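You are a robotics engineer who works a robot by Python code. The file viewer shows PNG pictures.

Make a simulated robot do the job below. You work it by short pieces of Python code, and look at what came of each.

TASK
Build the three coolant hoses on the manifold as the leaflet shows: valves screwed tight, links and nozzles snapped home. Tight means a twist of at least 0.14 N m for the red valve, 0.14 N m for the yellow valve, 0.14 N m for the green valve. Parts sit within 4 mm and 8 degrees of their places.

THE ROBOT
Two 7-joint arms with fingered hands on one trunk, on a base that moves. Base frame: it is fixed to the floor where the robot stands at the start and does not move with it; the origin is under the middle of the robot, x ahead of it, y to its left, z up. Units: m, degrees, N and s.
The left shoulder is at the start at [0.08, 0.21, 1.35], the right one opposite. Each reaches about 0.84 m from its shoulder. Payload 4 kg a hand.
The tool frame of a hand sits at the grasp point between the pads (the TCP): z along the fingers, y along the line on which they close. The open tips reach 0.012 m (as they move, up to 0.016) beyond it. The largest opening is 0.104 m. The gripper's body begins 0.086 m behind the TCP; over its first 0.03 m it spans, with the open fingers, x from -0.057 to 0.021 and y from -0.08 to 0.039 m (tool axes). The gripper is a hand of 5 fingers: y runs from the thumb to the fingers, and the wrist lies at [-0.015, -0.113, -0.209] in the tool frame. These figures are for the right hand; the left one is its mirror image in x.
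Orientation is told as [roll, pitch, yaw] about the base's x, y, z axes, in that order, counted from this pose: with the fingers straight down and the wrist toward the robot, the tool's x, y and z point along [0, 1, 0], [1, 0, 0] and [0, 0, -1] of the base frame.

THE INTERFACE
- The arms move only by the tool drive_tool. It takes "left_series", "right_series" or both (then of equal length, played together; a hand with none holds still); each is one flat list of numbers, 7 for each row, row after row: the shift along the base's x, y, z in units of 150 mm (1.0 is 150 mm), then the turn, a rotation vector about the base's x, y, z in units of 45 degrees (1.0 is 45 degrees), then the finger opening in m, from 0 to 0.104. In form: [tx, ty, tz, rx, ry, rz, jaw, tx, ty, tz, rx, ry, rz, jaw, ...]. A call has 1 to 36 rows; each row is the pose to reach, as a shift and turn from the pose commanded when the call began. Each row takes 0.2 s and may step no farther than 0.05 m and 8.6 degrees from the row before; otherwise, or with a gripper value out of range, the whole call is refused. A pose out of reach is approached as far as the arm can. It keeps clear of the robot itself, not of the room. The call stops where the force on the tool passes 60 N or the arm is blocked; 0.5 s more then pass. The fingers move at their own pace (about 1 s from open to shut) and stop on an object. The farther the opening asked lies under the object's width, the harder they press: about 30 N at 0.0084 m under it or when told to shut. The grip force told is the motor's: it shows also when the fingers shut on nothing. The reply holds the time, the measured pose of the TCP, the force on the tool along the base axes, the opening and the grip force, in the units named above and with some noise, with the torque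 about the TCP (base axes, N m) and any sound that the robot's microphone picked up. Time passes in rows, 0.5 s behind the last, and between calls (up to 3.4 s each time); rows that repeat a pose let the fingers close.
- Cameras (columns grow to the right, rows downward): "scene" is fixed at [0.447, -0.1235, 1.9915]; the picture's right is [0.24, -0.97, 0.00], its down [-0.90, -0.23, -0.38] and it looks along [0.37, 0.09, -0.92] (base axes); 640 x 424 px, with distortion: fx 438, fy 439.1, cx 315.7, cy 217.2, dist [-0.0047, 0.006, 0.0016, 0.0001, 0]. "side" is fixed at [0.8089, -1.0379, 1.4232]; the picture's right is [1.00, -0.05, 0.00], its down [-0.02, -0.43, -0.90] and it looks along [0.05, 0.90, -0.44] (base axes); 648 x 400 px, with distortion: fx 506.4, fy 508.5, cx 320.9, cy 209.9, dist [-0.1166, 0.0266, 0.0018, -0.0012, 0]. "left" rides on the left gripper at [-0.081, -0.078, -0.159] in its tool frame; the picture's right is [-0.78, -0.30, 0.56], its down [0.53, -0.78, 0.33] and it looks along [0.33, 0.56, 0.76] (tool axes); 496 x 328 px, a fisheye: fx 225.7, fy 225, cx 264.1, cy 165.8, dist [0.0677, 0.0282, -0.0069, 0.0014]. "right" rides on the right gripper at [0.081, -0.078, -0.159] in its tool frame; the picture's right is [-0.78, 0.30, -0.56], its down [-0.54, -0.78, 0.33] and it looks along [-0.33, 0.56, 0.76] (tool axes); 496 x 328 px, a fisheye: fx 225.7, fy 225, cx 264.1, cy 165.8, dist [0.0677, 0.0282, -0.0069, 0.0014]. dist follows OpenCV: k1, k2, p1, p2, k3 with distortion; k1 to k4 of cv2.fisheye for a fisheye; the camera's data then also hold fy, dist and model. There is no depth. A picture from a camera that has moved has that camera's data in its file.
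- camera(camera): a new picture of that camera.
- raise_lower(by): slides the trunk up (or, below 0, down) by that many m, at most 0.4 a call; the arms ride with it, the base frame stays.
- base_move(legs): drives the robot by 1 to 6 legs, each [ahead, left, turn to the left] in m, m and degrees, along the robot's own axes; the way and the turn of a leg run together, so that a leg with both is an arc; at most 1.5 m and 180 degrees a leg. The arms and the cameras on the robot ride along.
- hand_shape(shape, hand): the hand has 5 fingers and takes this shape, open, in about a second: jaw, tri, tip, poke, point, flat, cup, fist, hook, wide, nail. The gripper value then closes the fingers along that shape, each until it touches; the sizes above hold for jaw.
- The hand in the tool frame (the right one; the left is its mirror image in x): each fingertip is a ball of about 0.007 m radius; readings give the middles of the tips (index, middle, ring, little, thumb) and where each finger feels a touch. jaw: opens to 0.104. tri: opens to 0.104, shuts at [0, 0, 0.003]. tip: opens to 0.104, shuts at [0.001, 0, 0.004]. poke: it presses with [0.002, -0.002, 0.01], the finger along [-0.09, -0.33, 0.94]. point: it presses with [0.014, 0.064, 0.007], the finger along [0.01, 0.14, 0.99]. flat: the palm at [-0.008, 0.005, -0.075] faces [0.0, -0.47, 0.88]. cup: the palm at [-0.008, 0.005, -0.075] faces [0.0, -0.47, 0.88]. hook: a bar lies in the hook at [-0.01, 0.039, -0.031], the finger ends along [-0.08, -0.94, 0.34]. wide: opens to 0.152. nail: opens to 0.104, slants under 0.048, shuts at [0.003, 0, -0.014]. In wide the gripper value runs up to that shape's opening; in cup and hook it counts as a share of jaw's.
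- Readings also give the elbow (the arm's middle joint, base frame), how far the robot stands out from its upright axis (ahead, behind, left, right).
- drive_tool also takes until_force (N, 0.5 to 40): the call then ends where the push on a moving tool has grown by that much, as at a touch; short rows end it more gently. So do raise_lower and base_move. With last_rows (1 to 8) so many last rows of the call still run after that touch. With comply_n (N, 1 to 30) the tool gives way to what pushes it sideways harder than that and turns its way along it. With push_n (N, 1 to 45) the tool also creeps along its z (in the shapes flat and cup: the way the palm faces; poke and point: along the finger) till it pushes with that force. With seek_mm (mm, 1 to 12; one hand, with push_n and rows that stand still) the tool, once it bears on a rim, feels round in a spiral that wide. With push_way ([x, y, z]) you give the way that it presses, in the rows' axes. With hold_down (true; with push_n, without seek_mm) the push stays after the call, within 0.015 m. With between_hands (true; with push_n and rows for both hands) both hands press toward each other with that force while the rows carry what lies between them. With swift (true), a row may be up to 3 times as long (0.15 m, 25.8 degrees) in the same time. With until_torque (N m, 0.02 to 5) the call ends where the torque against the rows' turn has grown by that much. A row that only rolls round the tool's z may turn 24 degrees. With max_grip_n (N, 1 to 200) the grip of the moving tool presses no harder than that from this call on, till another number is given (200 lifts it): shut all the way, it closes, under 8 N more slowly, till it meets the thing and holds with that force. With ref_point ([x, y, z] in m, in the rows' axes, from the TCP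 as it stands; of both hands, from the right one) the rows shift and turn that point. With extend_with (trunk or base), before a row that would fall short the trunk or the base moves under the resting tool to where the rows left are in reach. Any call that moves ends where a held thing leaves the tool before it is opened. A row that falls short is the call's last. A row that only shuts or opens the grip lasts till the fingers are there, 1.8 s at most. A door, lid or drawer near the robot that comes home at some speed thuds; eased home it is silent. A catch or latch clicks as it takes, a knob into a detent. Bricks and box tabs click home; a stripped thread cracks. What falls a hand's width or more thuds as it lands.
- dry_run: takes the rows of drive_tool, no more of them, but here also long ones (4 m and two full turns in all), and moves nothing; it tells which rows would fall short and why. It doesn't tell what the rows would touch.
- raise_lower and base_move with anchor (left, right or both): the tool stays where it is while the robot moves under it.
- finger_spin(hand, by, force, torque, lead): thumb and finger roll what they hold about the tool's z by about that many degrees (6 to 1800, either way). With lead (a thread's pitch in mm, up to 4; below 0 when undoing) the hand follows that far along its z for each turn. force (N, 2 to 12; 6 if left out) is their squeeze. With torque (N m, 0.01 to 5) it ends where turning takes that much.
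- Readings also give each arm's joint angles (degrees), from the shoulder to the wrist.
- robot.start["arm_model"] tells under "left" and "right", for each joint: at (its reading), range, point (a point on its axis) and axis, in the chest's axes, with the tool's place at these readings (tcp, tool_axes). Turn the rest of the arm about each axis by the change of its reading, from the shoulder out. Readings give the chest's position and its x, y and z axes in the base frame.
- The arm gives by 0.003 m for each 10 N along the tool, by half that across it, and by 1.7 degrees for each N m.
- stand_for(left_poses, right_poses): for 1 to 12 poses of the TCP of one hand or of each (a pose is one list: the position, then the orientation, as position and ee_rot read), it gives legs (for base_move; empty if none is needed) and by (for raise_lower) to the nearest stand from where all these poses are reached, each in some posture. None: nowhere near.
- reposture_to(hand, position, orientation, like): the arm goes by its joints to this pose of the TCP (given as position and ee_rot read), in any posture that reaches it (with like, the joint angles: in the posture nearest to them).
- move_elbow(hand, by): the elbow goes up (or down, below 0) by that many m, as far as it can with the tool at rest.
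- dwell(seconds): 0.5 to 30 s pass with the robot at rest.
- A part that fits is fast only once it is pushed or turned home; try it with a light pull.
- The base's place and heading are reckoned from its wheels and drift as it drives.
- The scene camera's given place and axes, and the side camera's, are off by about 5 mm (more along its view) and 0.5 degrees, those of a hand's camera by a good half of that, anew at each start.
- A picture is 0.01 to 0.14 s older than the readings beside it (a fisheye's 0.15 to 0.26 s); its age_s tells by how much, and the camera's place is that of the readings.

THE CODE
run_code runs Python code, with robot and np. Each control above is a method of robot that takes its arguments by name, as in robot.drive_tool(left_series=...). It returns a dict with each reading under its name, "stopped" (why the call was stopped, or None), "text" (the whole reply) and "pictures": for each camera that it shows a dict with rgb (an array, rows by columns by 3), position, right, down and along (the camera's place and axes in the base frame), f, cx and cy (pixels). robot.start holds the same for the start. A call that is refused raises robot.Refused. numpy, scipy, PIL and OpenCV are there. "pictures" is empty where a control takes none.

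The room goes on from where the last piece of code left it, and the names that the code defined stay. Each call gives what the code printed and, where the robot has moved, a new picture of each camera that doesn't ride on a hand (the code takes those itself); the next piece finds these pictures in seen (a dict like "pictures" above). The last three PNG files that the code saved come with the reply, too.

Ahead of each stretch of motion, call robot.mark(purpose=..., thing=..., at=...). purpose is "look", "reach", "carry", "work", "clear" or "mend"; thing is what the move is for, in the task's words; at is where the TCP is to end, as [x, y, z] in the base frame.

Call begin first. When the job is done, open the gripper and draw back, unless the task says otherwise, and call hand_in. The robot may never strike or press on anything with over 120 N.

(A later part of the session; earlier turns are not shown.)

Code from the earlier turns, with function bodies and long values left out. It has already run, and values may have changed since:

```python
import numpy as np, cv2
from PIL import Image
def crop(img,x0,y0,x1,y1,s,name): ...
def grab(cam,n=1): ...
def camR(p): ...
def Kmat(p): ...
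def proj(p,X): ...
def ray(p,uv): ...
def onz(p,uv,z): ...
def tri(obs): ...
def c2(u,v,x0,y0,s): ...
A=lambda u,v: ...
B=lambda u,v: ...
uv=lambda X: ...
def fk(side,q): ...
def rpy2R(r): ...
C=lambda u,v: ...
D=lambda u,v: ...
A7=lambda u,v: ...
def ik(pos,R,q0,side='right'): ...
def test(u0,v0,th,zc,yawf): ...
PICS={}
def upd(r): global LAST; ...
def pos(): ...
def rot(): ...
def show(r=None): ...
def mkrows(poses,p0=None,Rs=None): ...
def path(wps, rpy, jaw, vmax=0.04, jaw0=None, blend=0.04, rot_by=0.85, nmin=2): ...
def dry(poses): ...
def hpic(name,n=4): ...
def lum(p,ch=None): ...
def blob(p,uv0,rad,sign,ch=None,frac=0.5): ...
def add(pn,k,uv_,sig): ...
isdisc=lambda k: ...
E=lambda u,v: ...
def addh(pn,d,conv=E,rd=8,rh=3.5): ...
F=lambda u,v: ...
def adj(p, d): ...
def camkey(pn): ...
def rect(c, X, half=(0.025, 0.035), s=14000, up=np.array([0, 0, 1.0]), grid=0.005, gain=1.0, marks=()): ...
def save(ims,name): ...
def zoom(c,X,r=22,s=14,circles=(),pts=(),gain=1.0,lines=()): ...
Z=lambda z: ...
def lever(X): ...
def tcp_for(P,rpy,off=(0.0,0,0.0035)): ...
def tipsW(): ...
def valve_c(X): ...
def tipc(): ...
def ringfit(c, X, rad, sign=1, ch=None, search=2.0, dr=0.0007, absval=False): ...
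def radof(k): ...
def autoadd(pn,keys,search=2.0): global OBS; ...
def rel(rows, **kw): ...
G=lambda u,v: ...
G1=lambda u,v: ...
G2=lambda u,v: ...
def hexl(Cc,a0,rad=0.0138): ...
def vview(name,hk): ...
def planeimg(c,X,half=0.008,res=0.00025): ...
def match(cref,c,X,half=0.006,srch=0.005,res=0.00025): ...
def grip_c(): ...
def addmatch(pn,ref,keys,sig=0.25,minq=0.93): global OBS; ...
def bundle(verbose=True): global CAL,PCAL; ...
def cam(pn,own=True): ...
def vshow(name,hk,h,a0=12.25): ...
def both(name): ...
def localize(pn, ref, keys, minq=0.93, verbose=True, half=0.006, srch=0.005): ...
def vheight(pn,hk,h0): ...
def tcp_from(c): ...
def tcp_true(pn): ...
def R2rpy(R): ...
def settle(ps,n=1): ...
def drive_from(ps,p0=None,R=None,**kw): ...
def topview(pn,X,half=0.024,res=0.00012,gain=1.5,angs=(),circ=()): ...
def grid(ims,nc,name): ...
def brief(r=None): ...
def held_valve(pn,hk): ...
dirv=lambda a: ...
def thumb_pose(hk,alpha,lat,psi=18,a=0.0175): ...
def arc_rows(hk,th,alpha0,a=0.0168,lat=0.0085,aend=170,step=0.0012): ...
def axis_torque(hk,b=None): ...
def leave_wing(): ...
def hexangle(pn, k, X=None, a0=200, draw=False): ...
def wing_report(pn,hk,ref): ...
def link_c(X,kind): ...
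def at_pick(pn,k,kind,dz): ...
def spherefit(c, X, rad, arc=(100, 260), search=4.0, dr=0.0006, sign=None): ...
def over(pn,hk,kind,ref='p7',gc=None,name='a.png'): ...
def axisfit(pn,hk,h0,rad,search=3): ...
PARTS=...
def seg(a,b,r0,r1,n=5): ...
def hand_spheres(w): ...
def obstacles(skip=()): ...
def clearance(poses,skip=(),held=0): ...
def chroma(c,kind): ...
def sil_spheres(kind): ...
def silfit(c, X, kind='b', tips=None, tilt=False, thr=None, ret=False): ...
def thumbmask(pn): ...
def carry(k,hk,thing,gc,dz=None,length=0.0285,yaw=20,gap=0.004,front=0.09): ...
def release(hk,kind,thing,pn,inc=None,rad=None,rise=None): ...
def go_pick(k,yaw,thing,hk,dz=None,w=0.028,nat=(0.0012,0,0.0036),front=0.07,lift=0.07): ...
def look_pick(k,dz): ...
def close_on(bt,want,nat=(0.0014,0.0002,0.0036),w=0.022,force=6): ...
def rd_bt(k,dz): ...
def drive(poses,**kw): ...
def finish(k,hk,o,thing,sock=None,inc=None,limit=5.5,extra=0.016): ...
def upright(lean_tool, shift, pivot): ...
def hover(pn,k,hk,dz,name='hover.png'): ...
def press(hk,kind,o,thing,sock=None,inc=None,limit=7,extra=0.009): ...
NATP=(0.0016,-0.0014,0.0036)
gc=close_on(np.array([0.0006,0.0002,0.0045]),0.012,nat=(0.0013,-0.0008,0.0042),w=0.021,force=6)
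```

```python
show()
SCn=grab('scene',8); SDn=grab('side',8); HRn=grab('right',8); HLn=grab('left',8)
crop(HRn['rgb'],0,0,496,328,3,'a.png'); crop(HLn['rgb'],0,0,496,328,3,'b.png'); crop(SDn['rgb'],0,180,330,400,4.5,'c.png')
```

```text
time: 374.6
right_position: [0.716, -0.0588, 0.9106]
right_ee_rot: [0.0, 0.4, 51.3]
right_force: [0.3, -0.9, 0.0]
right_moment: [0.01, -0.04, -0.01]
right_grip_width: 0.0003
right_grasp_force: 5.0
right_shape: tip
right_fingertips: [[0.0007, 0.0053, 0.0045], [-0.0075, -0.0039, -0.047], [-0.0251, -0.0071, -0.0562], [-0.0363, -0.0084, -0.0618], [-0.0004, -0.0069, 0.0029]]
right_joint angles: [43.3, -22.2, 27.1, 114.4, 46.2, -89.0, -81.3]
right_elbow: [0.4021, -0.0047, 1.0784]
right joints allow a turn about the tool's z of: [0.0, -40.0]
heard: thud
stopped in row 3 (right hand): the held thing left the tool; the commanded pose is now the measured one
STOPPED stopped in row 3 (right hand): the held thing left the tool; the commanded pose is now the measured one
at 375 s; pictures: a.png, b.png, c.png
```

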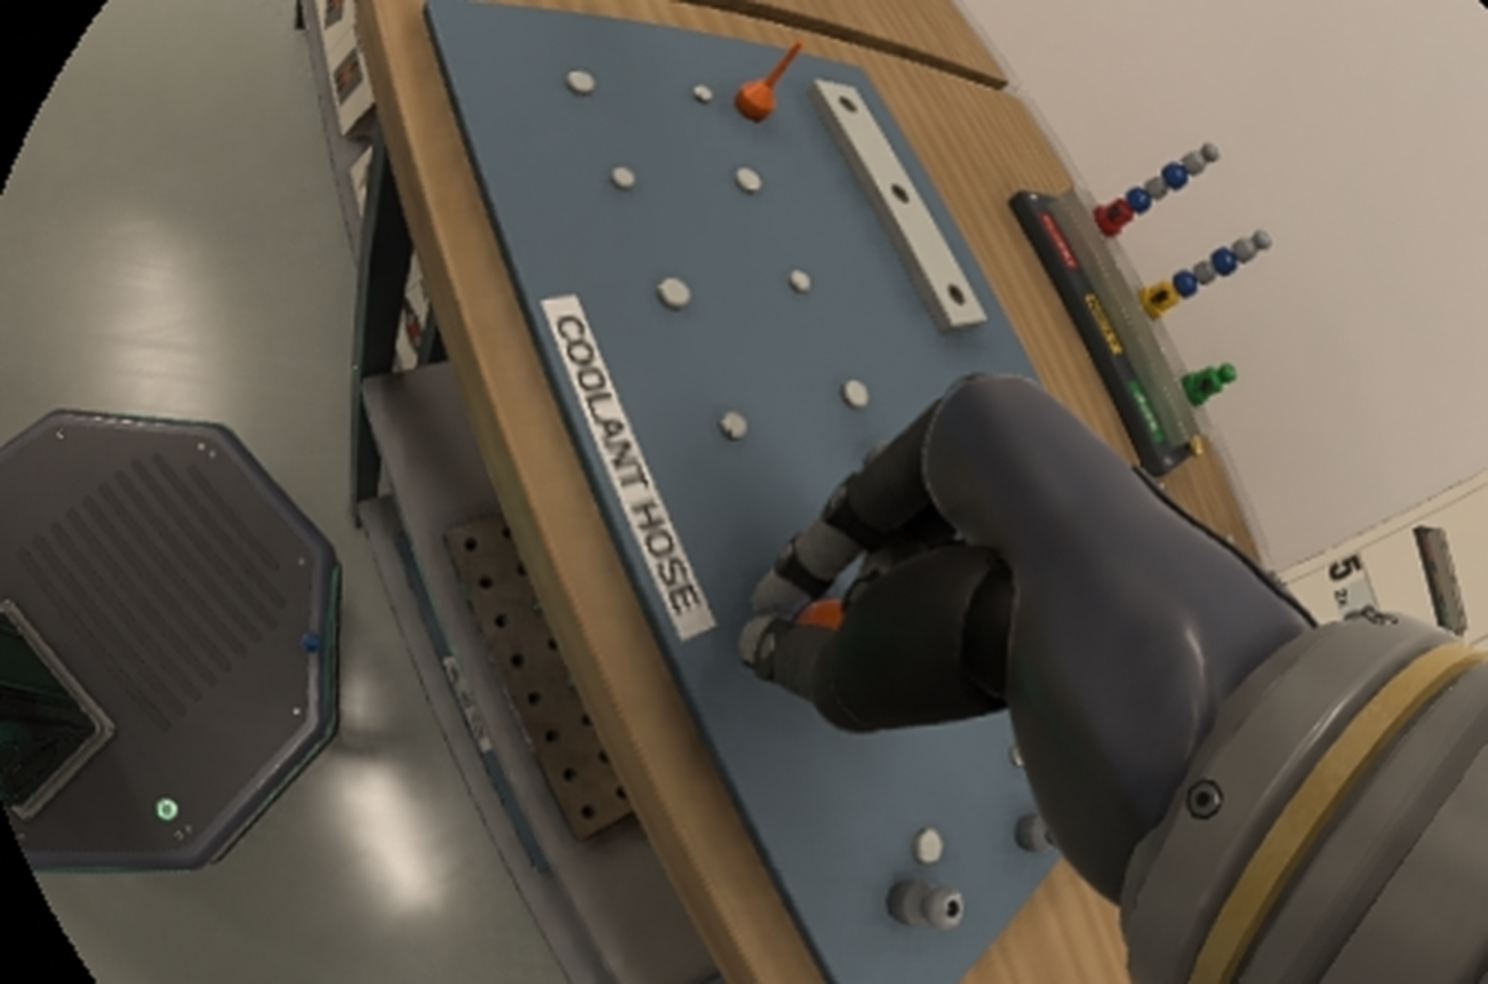

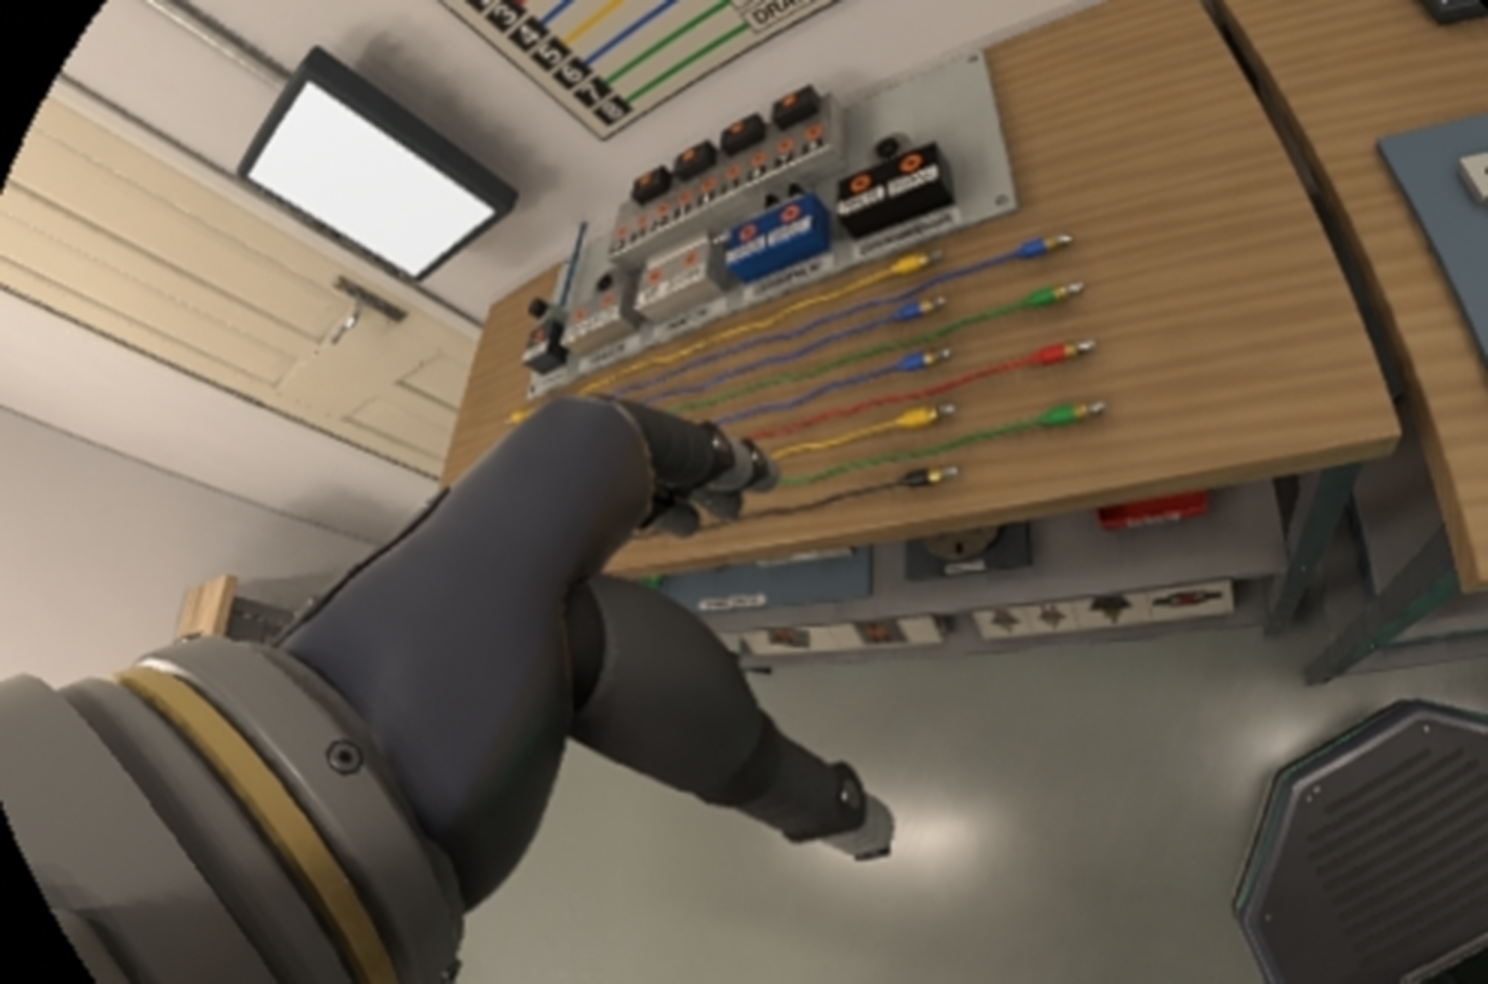

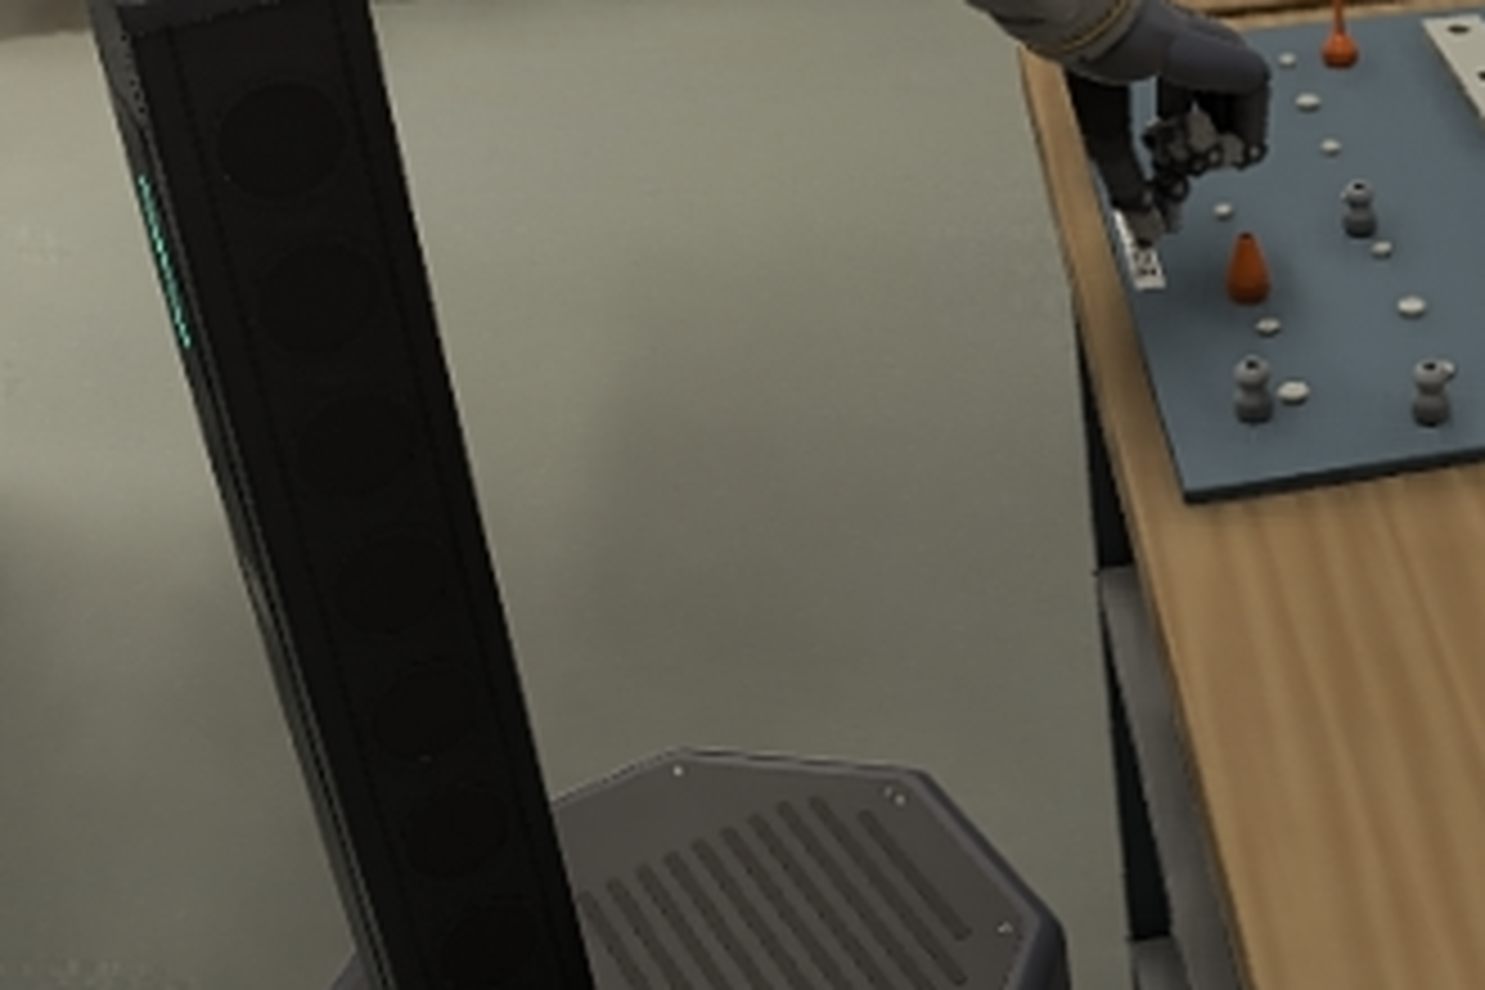

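```python
import inspect, time
pr=grab('right',6); pl=grab('left',6); ps_=grab('side',4); pc=grab('scene',4)
up=lambda im,s: cv2.resize(im,None,fx=s,fy=s,interpolation=cv2.INTER_CUBIC)
Image.fromarray(up(pr['rgb'],3)).save('a.png')
Image.fromarray(up(pl['rgb'],3)).save('b.png')
save([up(ps_['rgb'],1.5),up(pc['rgb'],1.5)],'c.png')
print({k:v for k,v in pr.items() if k not in('rgb','rgbf')})
```

```text
{'position': array([ 0.6039, -0.0675,  1.071 ]), 'right': array([ 0.7929, -0.2533,  0.5541]), 'down': array([-0.0725, -0.9423, -0.327 ]), 'along': array([ 0.605 ,  0.2191, -0.7655]), 'f': 225.7, 'cx': 264.1, 'cy': 165.8, 'fy': 225.0, 'dist': array([ 0.0677,  0.0282, -0.0069,  0.0014]), 'model': 'fisheye', 'age_s': 0.172}
at 375 s; pictures: a.png, b.png, c.png
```

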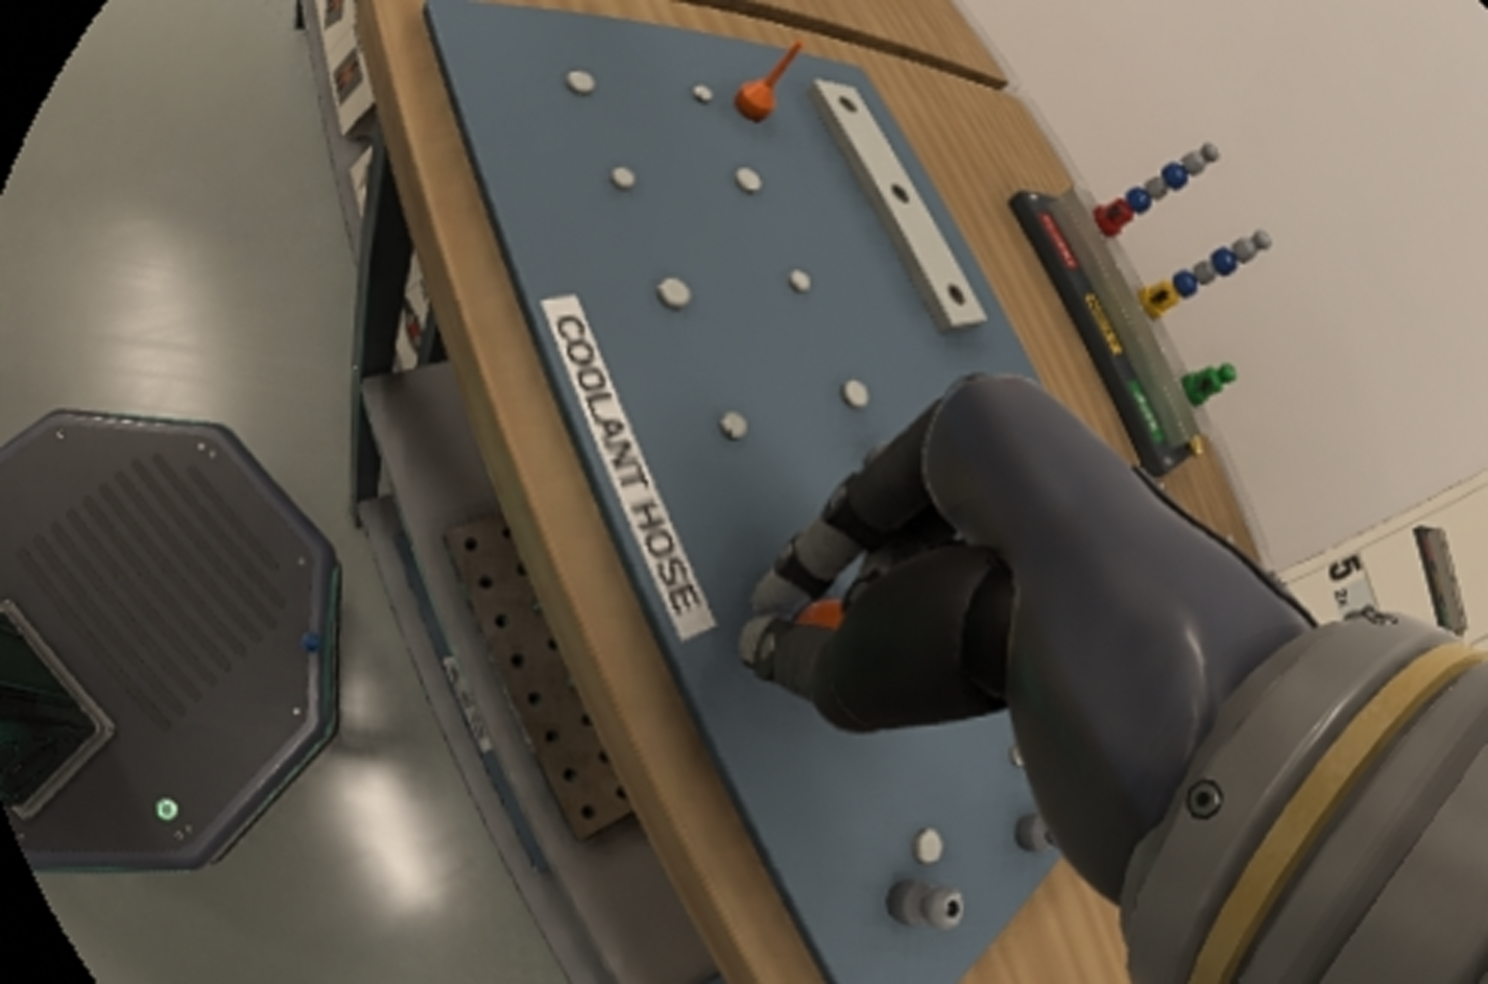

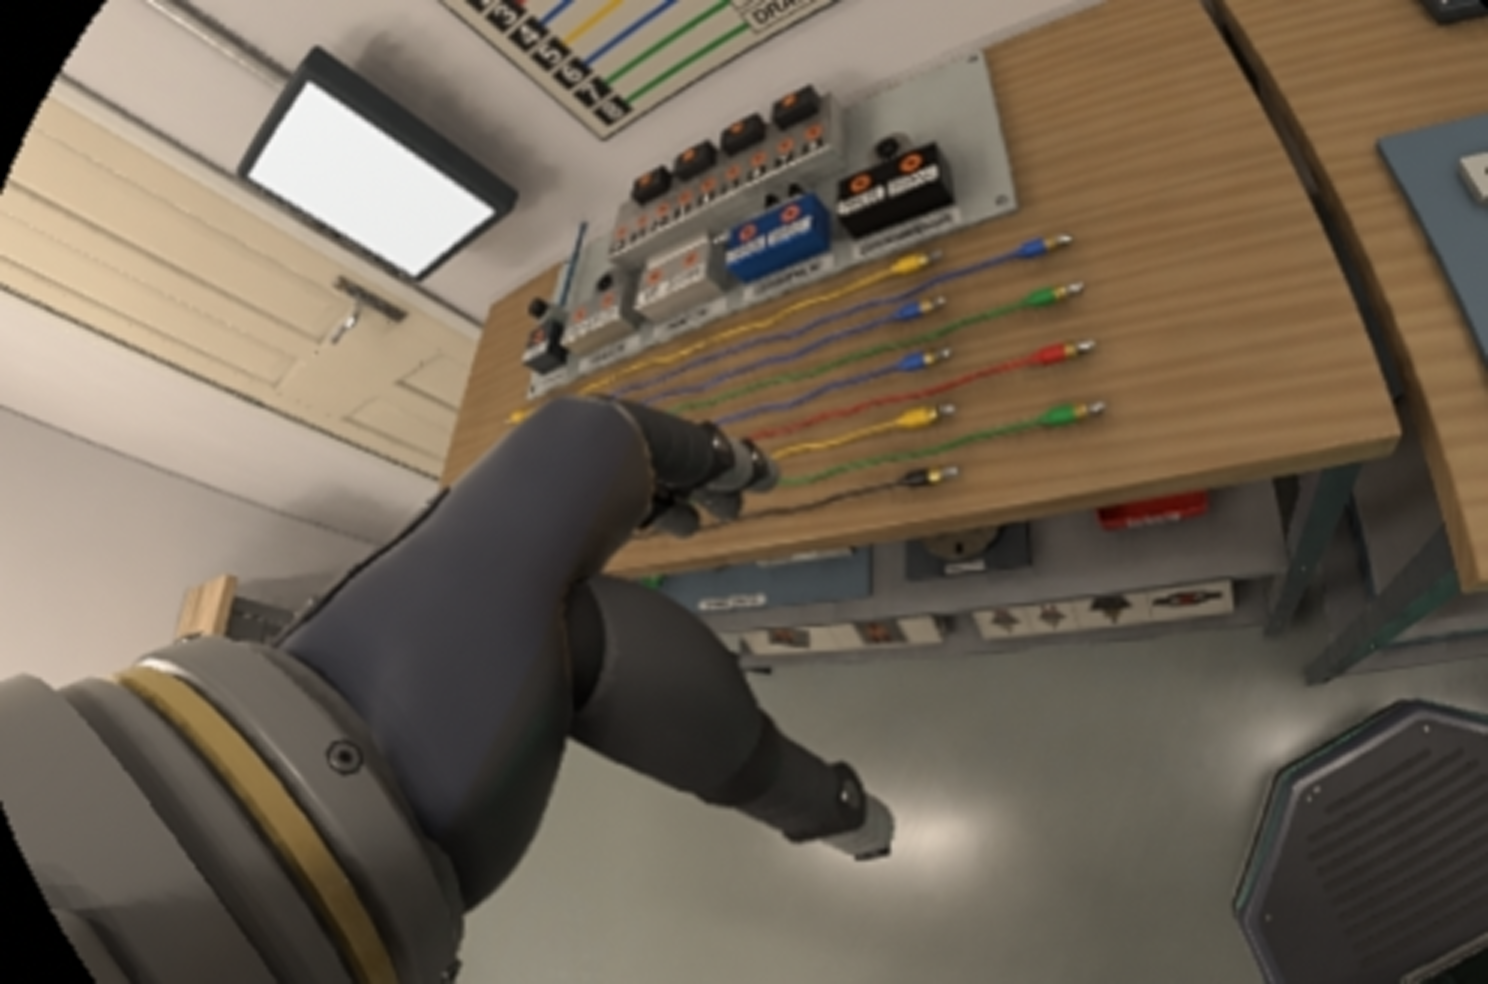

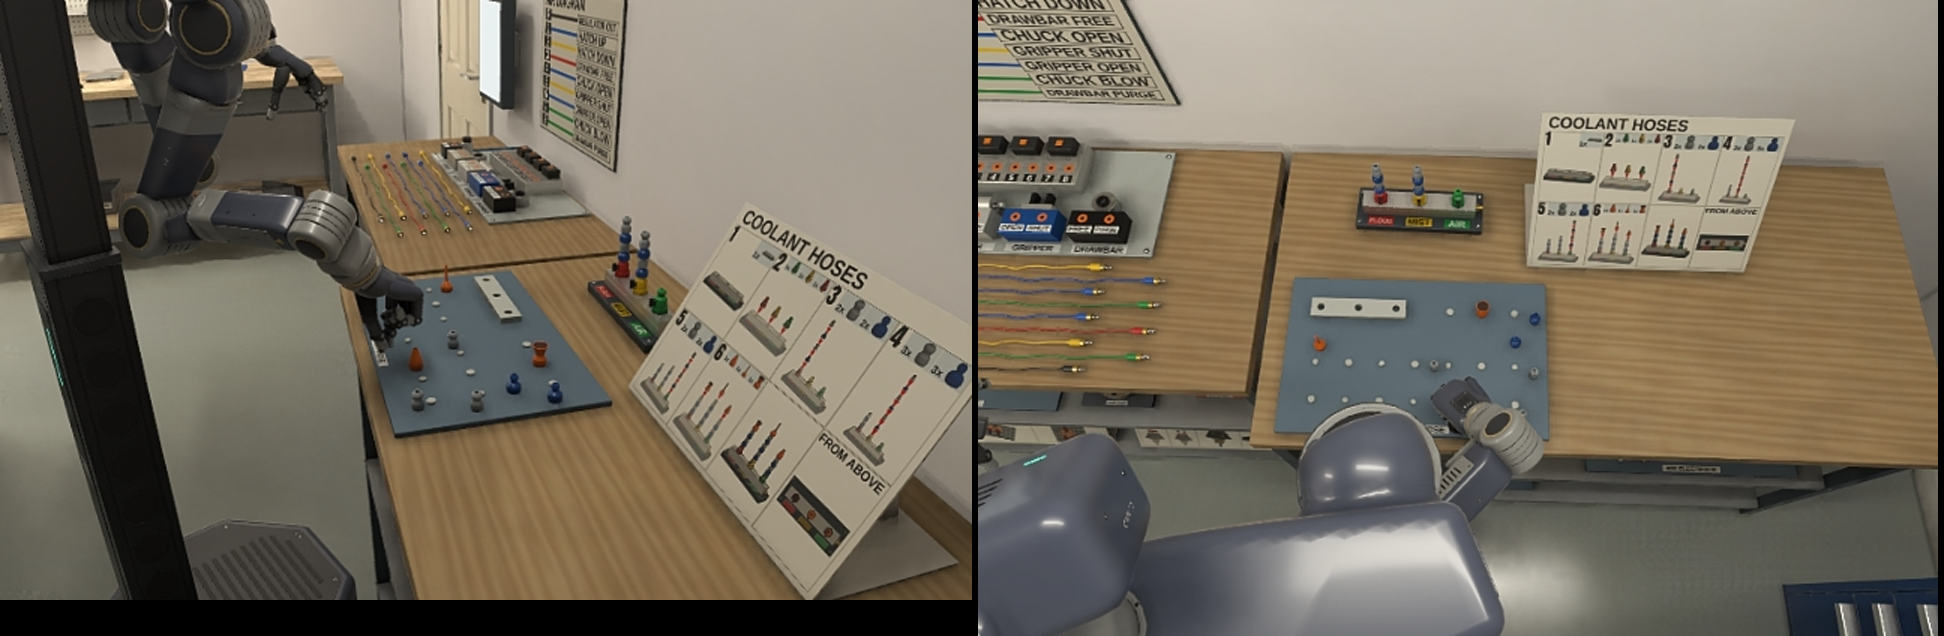

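```python
print(list(PICS)[-12:])
ims=[]
for p in [PICS['k_b_front'][0],PICS['HRn'][0] if 'HRn' in PICS else pr,pr]:
    ims.append(np.clip(cv2.resize(p['rgbf'][180:250,70:140],None,fx=9,fy=9,interpolation=cv2.INTER_CUBIC)*2,0,255).astype(np.uint8))
save(ims,'a.png')
for z in (0.0,0.2,0.22,0.24,0.26,0.3): print(z,onz(pr,[104,214],z))
```

```text
['r_b_mid', 'SDr_b_mid', 'k_g4', 'SDk_g4', 'o_g4', 'SDo_g4', 'r_g4', 'SDr_g4', 'k_b_front', 'SDk_b_front', 'o_b_front', 'SDo_b_front']
0.0 [[0.548  0.0911 0.    ]]
0.2 [[0.5584 0.0615 0.2   ]]
0.22 [[0.5594 0.0586 0.22  ]]
0.24 [[0.5605 0.0556 0.24  ]]
0.26 [[0.5615 0.0526 0.26  ]]
0.3 [[0.5636 0.0467 0.3   ]]
at 375 s; pictures: a.png
```

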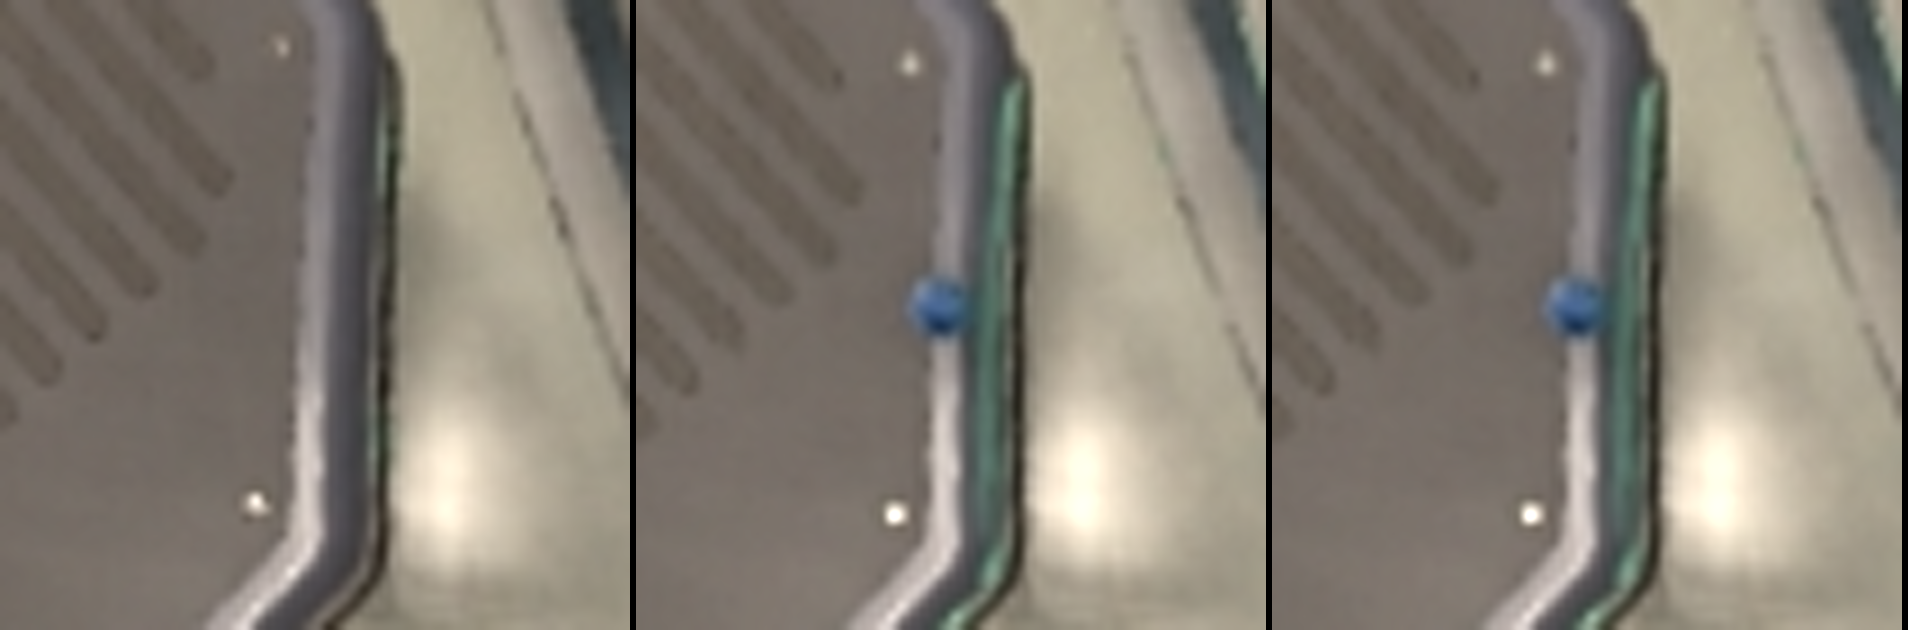

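```python
robot.mark(purpose="mend",thing="dropped blue link",at=[float(x) for x in pos()])
r=upd(robot.dwell(seconds=1.0)); print(r['text'])
pr2=grab('right',12)
ims=[]
for p in [pr,pr2]:
    ims.append(np.clip(cv2.resize(p['rgbf'][190:240,80:130],None,fx=16,fy=16,interpolation=cv2.INTER_CUBIC)*2,0,255).astype(np.uint8))
save(ims,'a.png')
Image.fromarray(up(pr2['rgb'],3)).save('b.png')
```

```text
time: 375.7
left_position: [0.5044, 0.5358, 1.1292]
left_ee_rot: [-0.1, 0.1, 36.7]
left_force: [0.8, 0.3, -0.2]
left_mean force: [0.16, -0.19, 0.24]
left_moment: [0.02, -0.05, -0.02]
left_grip_width: 0.1036
left_grasp_force: 0.1
left_shape: jaw
left_fingertips: [[-0.0064, 0.0571, 0.0028], [0.0109, 0.0586, 0.0039], [0.0276, 0.0602, -0.0006], [0.043, 0.0573, -0.0187], [-0.0005, -0.0596, 0.0023]]
left_joint angles: [30.2, 22.5, -14.8, 130.8, 16.0, -115.2, -3.0]
left_elbow: [0.3113, 0.4011, 1.0622]
right_position: [0.7157, -0.0587, 0.9107]
right_ee_rot: [0.0, 0.4, 51.3]
right_force: [-0.3, -0.4, 0.3]
right_mean force: [0.07, 0.07, 0.24]
right_moment: [-0.02, -0.01, -0.01]
right_grip_width: 0.0003
right_grasp_force: 8.2
right_shape: tip
right_fingertips: [[0.0016, 0.0041, 0.004], [-0.0081, -0.0039, -0.0572], [-0.0235, -0.0062, -0.0637], [-0.0366, -0.0063, -0.069], [-0.0007, -0.0054, 0.003]]
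right_joint angles: [43.3, -22.2, 27.1, 114.4, 46.2, -89.0, -81.3]
right_elbow: [0.4021, -0.0047, 1.0784]
trunk travel left (down, up): [-0.725, 0.115]
robot x, y, heading: [0.3383, 0.0907, 36.6]
stands out: [0.475, 0.27, 0.322, 0.438]
chest position: [0.3391, 0.0929, 1.3491]
chest axes: [[0.802, 0.5973, -0.0012], [-0.5973, 0.802, -0.0001], [0.0008, 0.0008, 1.0]]
at 376 s; pictures: scene, side, a.png, b.png
```

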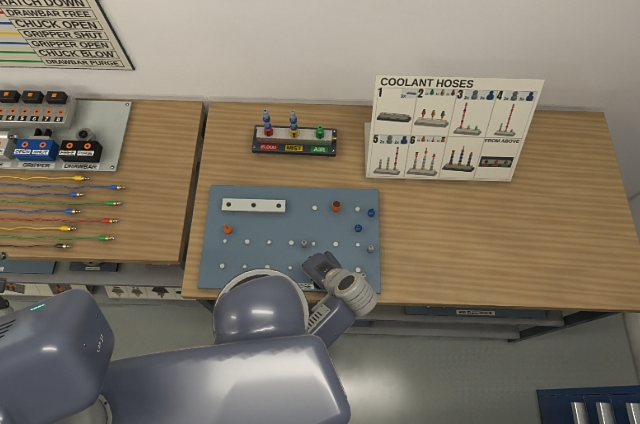

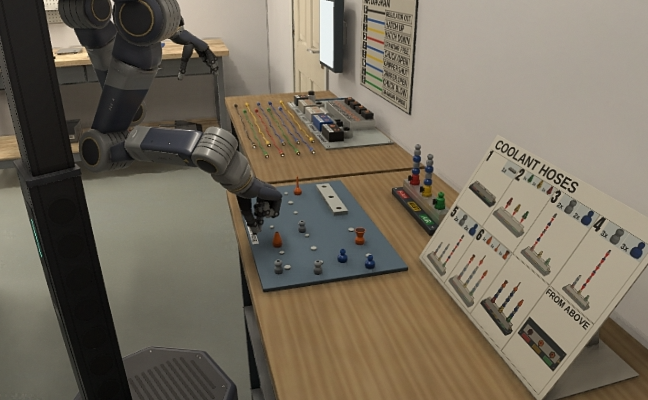

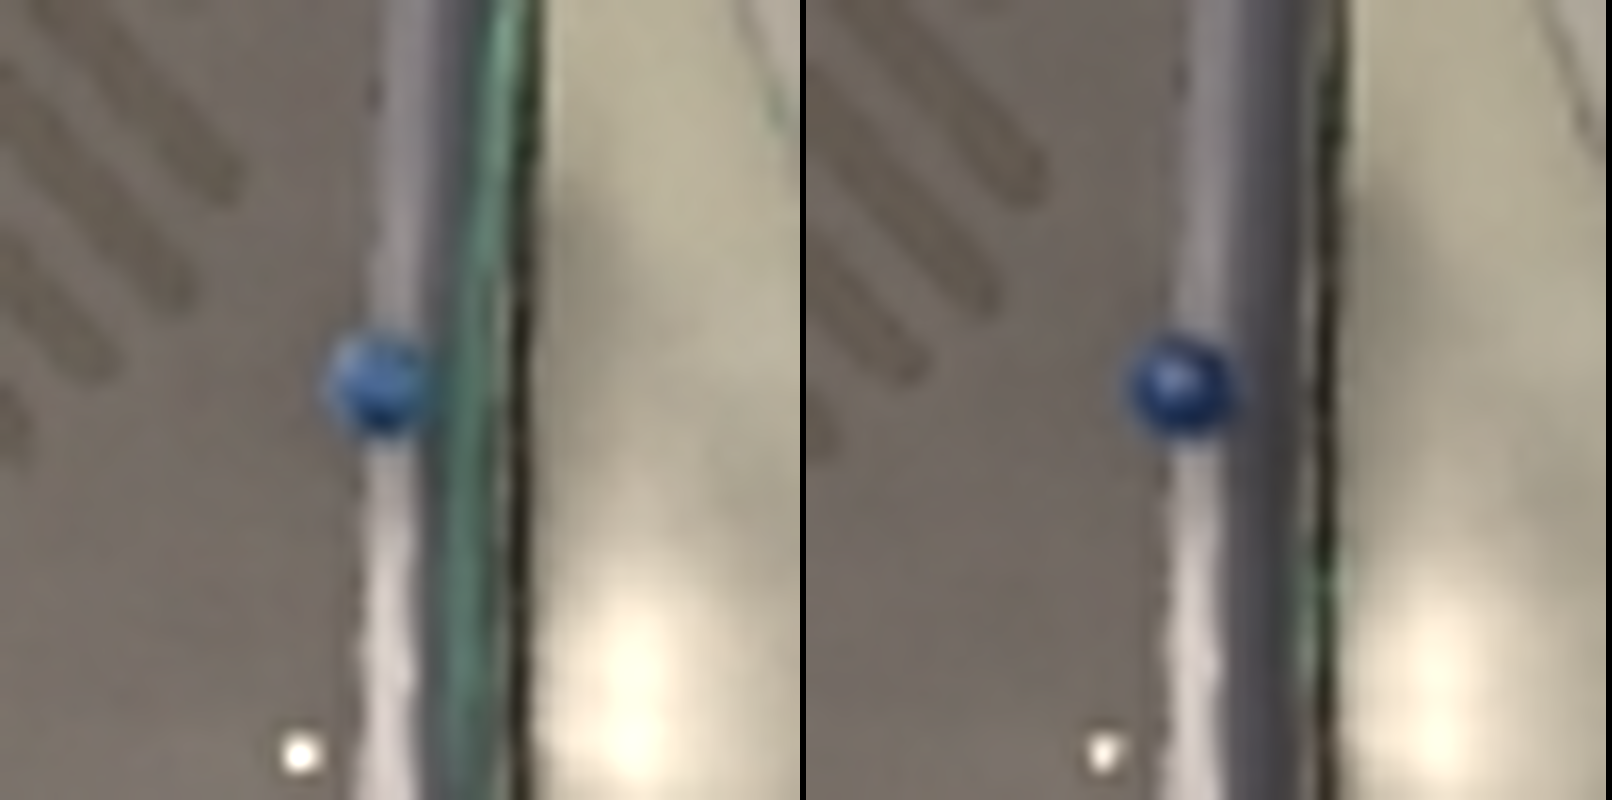

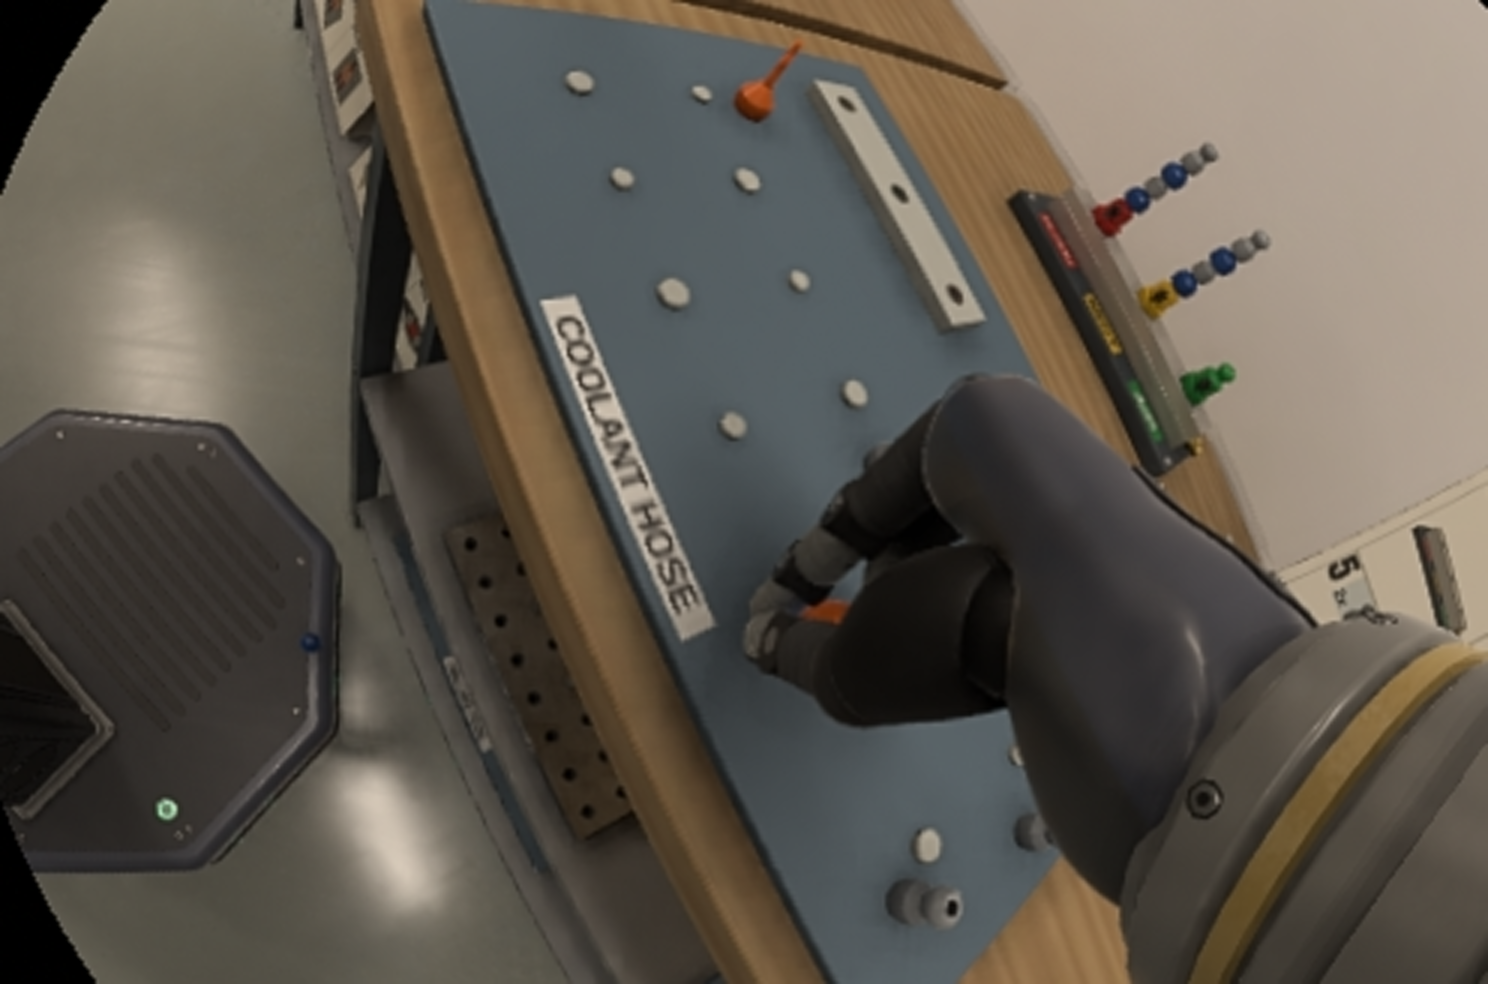

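```python
PARTS.pop('b_front',None)
print(robot.start['arm_model']['right'])
print('side px',proj(ps_,[0.559,0.0586,0.235]),'scene px',proj(pc,[0.559,0.0586,0.235]))
for z in (0.30,0.245):
  for yaw in (-30,0,36,70,100,130):
    r=robot.stand_for(right_poses=[[0.559,0.0586,z,0,0,yaw]])
    print(z,yaw,r['text'][:200])
```

```text
{'at': [7.92, 29.03, -17.0, 118.64, 2.44, -109.81, 11.32], 'range': [[-107.0, 107.0], [-66.0, 124.0], [-147.0, 147.0], [2.0, 147.0], [-164.0, 164.0], [-115.0, 115.0], [-172.0, 172.0]], 'point': [[0.077, -0.2103, 0.0702], [0.0772, -0.2103, 0.0002], [0.1206, -0.2163, -0.0784], [0.2046, -0.2338, -0.2711], [0.2387, -0.2166, -0.1808], [0.3468, -0.1788, -0.012], [0.3891, -0.1788, -0.0678]], 'axis': [[0.0021, 0.0002, -1.0], [-0.1377, -0.9905, -0.0005], [0.4825, -0.0666, -0.8734], [0.1211, -0.9824, 0.1419], [0.5301, 0.1849, 0.8275], [0.1567, -0.9805, 0.1186], [0.6043, 0.0002, -0.7968]], 'slides': [False, False, False, False, False, False, False], 'tcp': [0.4609, -0.1638, -0.2209], 'tool_axes': [[-0.0002, 1.0, 0.0], [1.0, 0.0002, 0.0031], [0.0031, 0.0, -1.0]]}
side px [[218.3669 409.9699]] scene px [[276.8087 354.9958]]
0.3 -30 legs: []
by: -0.4
0.3 0 legs: []
by: -0.4
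0.3 36 legs: []
by: -0.4
0.3 70 legs: []
by: -0.4
0.3 100 legs: []
by: -0.4
0.3 130 legs: []
by: -0.4
0.245 -30 legs: [[-0.075, 0.075, 0.0]]
by: -0.5
0.245 0 legs: [[-0.075, 0.075, 0.0]]
by: -0.5
0.245 36 legs: [[-0.075, 0.075, 0.0]]
by: -0.5
0.245 70 legs: [[-0.075, 0.075, 0.0]]
by: -0.5
0.245 100 legs: [[-0.075, 0.075, 0.0]]
by: -0.5
0.245 130 legs: [[-0.075, 0.075, 0.0]]
by: -0.5
at 376 s; pictures: scene, side
```

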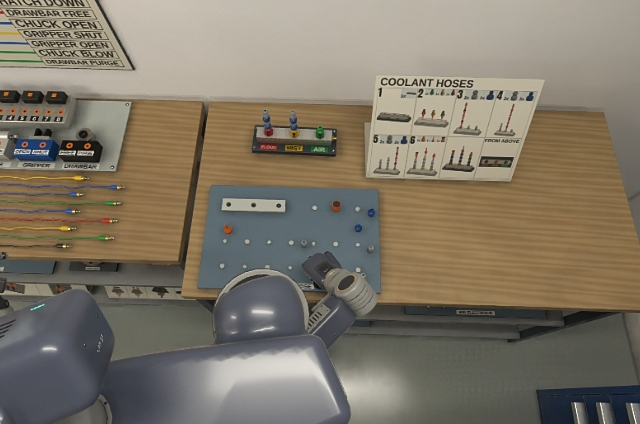

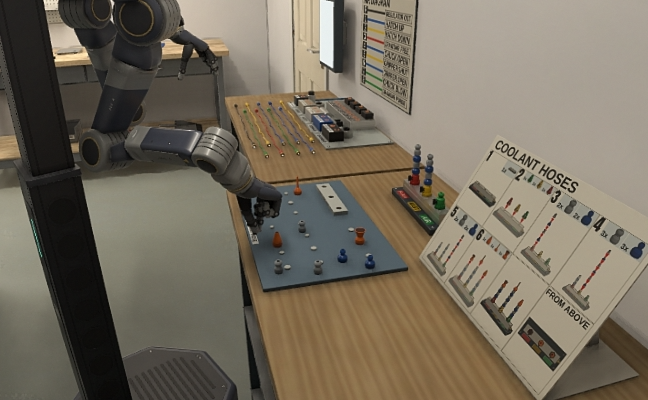

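```python
def okpose(p,rpy,hand='right'):
    r=robot.stand_for(**{hand+'_poses':[[float(x) for x in list(p)+list(rpy)]]})
    return r.get('legs')==[] , r.get('by')
def lowest(xy,rpy,hand='right',lo_=0.1,hi_=0.36):
    if not okpose([*xy,hi_],rpy,hand)[0]: return None
    if okpose([*xy,lo_],rpy,hand)[0]: return lo_
    for i in range(7):
        m=(lo_+hi_)/2
        if okpose([*xy,m],rpy,hand)[0]: hi_=m
        else: lo_=m
    return round(hi_,4)
t0=time.time()
print(lowest((0.559,0.0586),(0,0,36)),time.time()-t0)
BC=np.array([0.3383,0.0907]); HD=np.radians(36.6); Rb2=np.array([[np.cos(HD),-np.sin(HD)],[np.sin(HD),np.cos(HD)]])
print('link in robot axes',(np.array([0.559,0.0586])-BC)@Rb2)
```

```text
0.2666 1.656991720199585
link in robot axes [ 0.158  -0.1574]
at 376 s; pictures: scene, side
```

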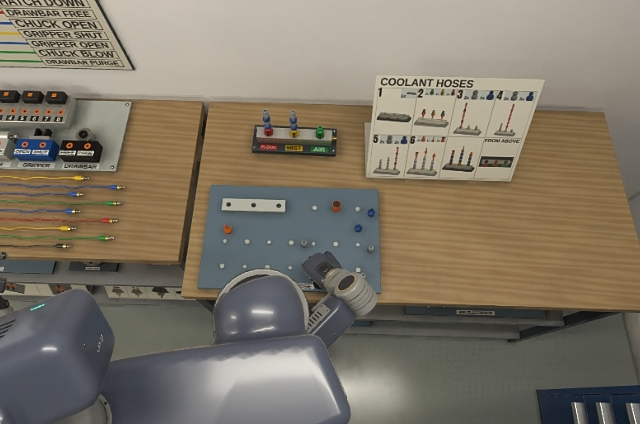

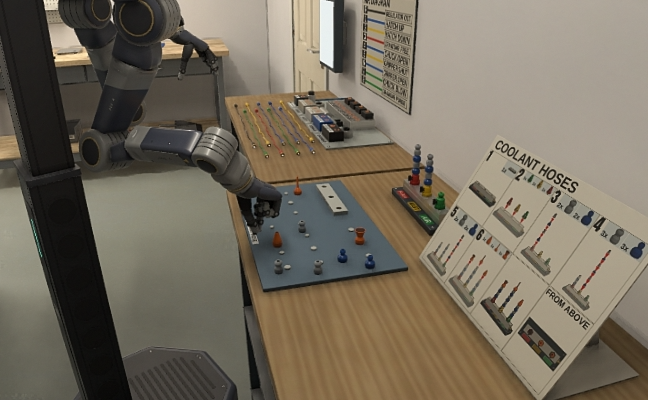

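```python
W2=lambda a,l: BC+Rb2@np.array([a,l])
for rr in (0.12,0.18,0.223,0.24,0.255,0.27,0.285,0.30,0.32):
    print(rr,lowest(W2(rr*0.7071,-rr*0.7071),(0,0,36)), lowest(W2(rr,0),(0,0,36)))
```

```text
0.12 0.2666 0.2666
0.18 0.2666 0.2666
0.223 0.2666 0.2666
0.24 0.2666 0.2666
0.255 0.2666 0.2666
0.27 0.2666 0.2666
0.285 0.2584 0.2625
0.3 0.2117 0.23
0.32 0.1406 0.1528
at 376 s; pictures: scene, side
```

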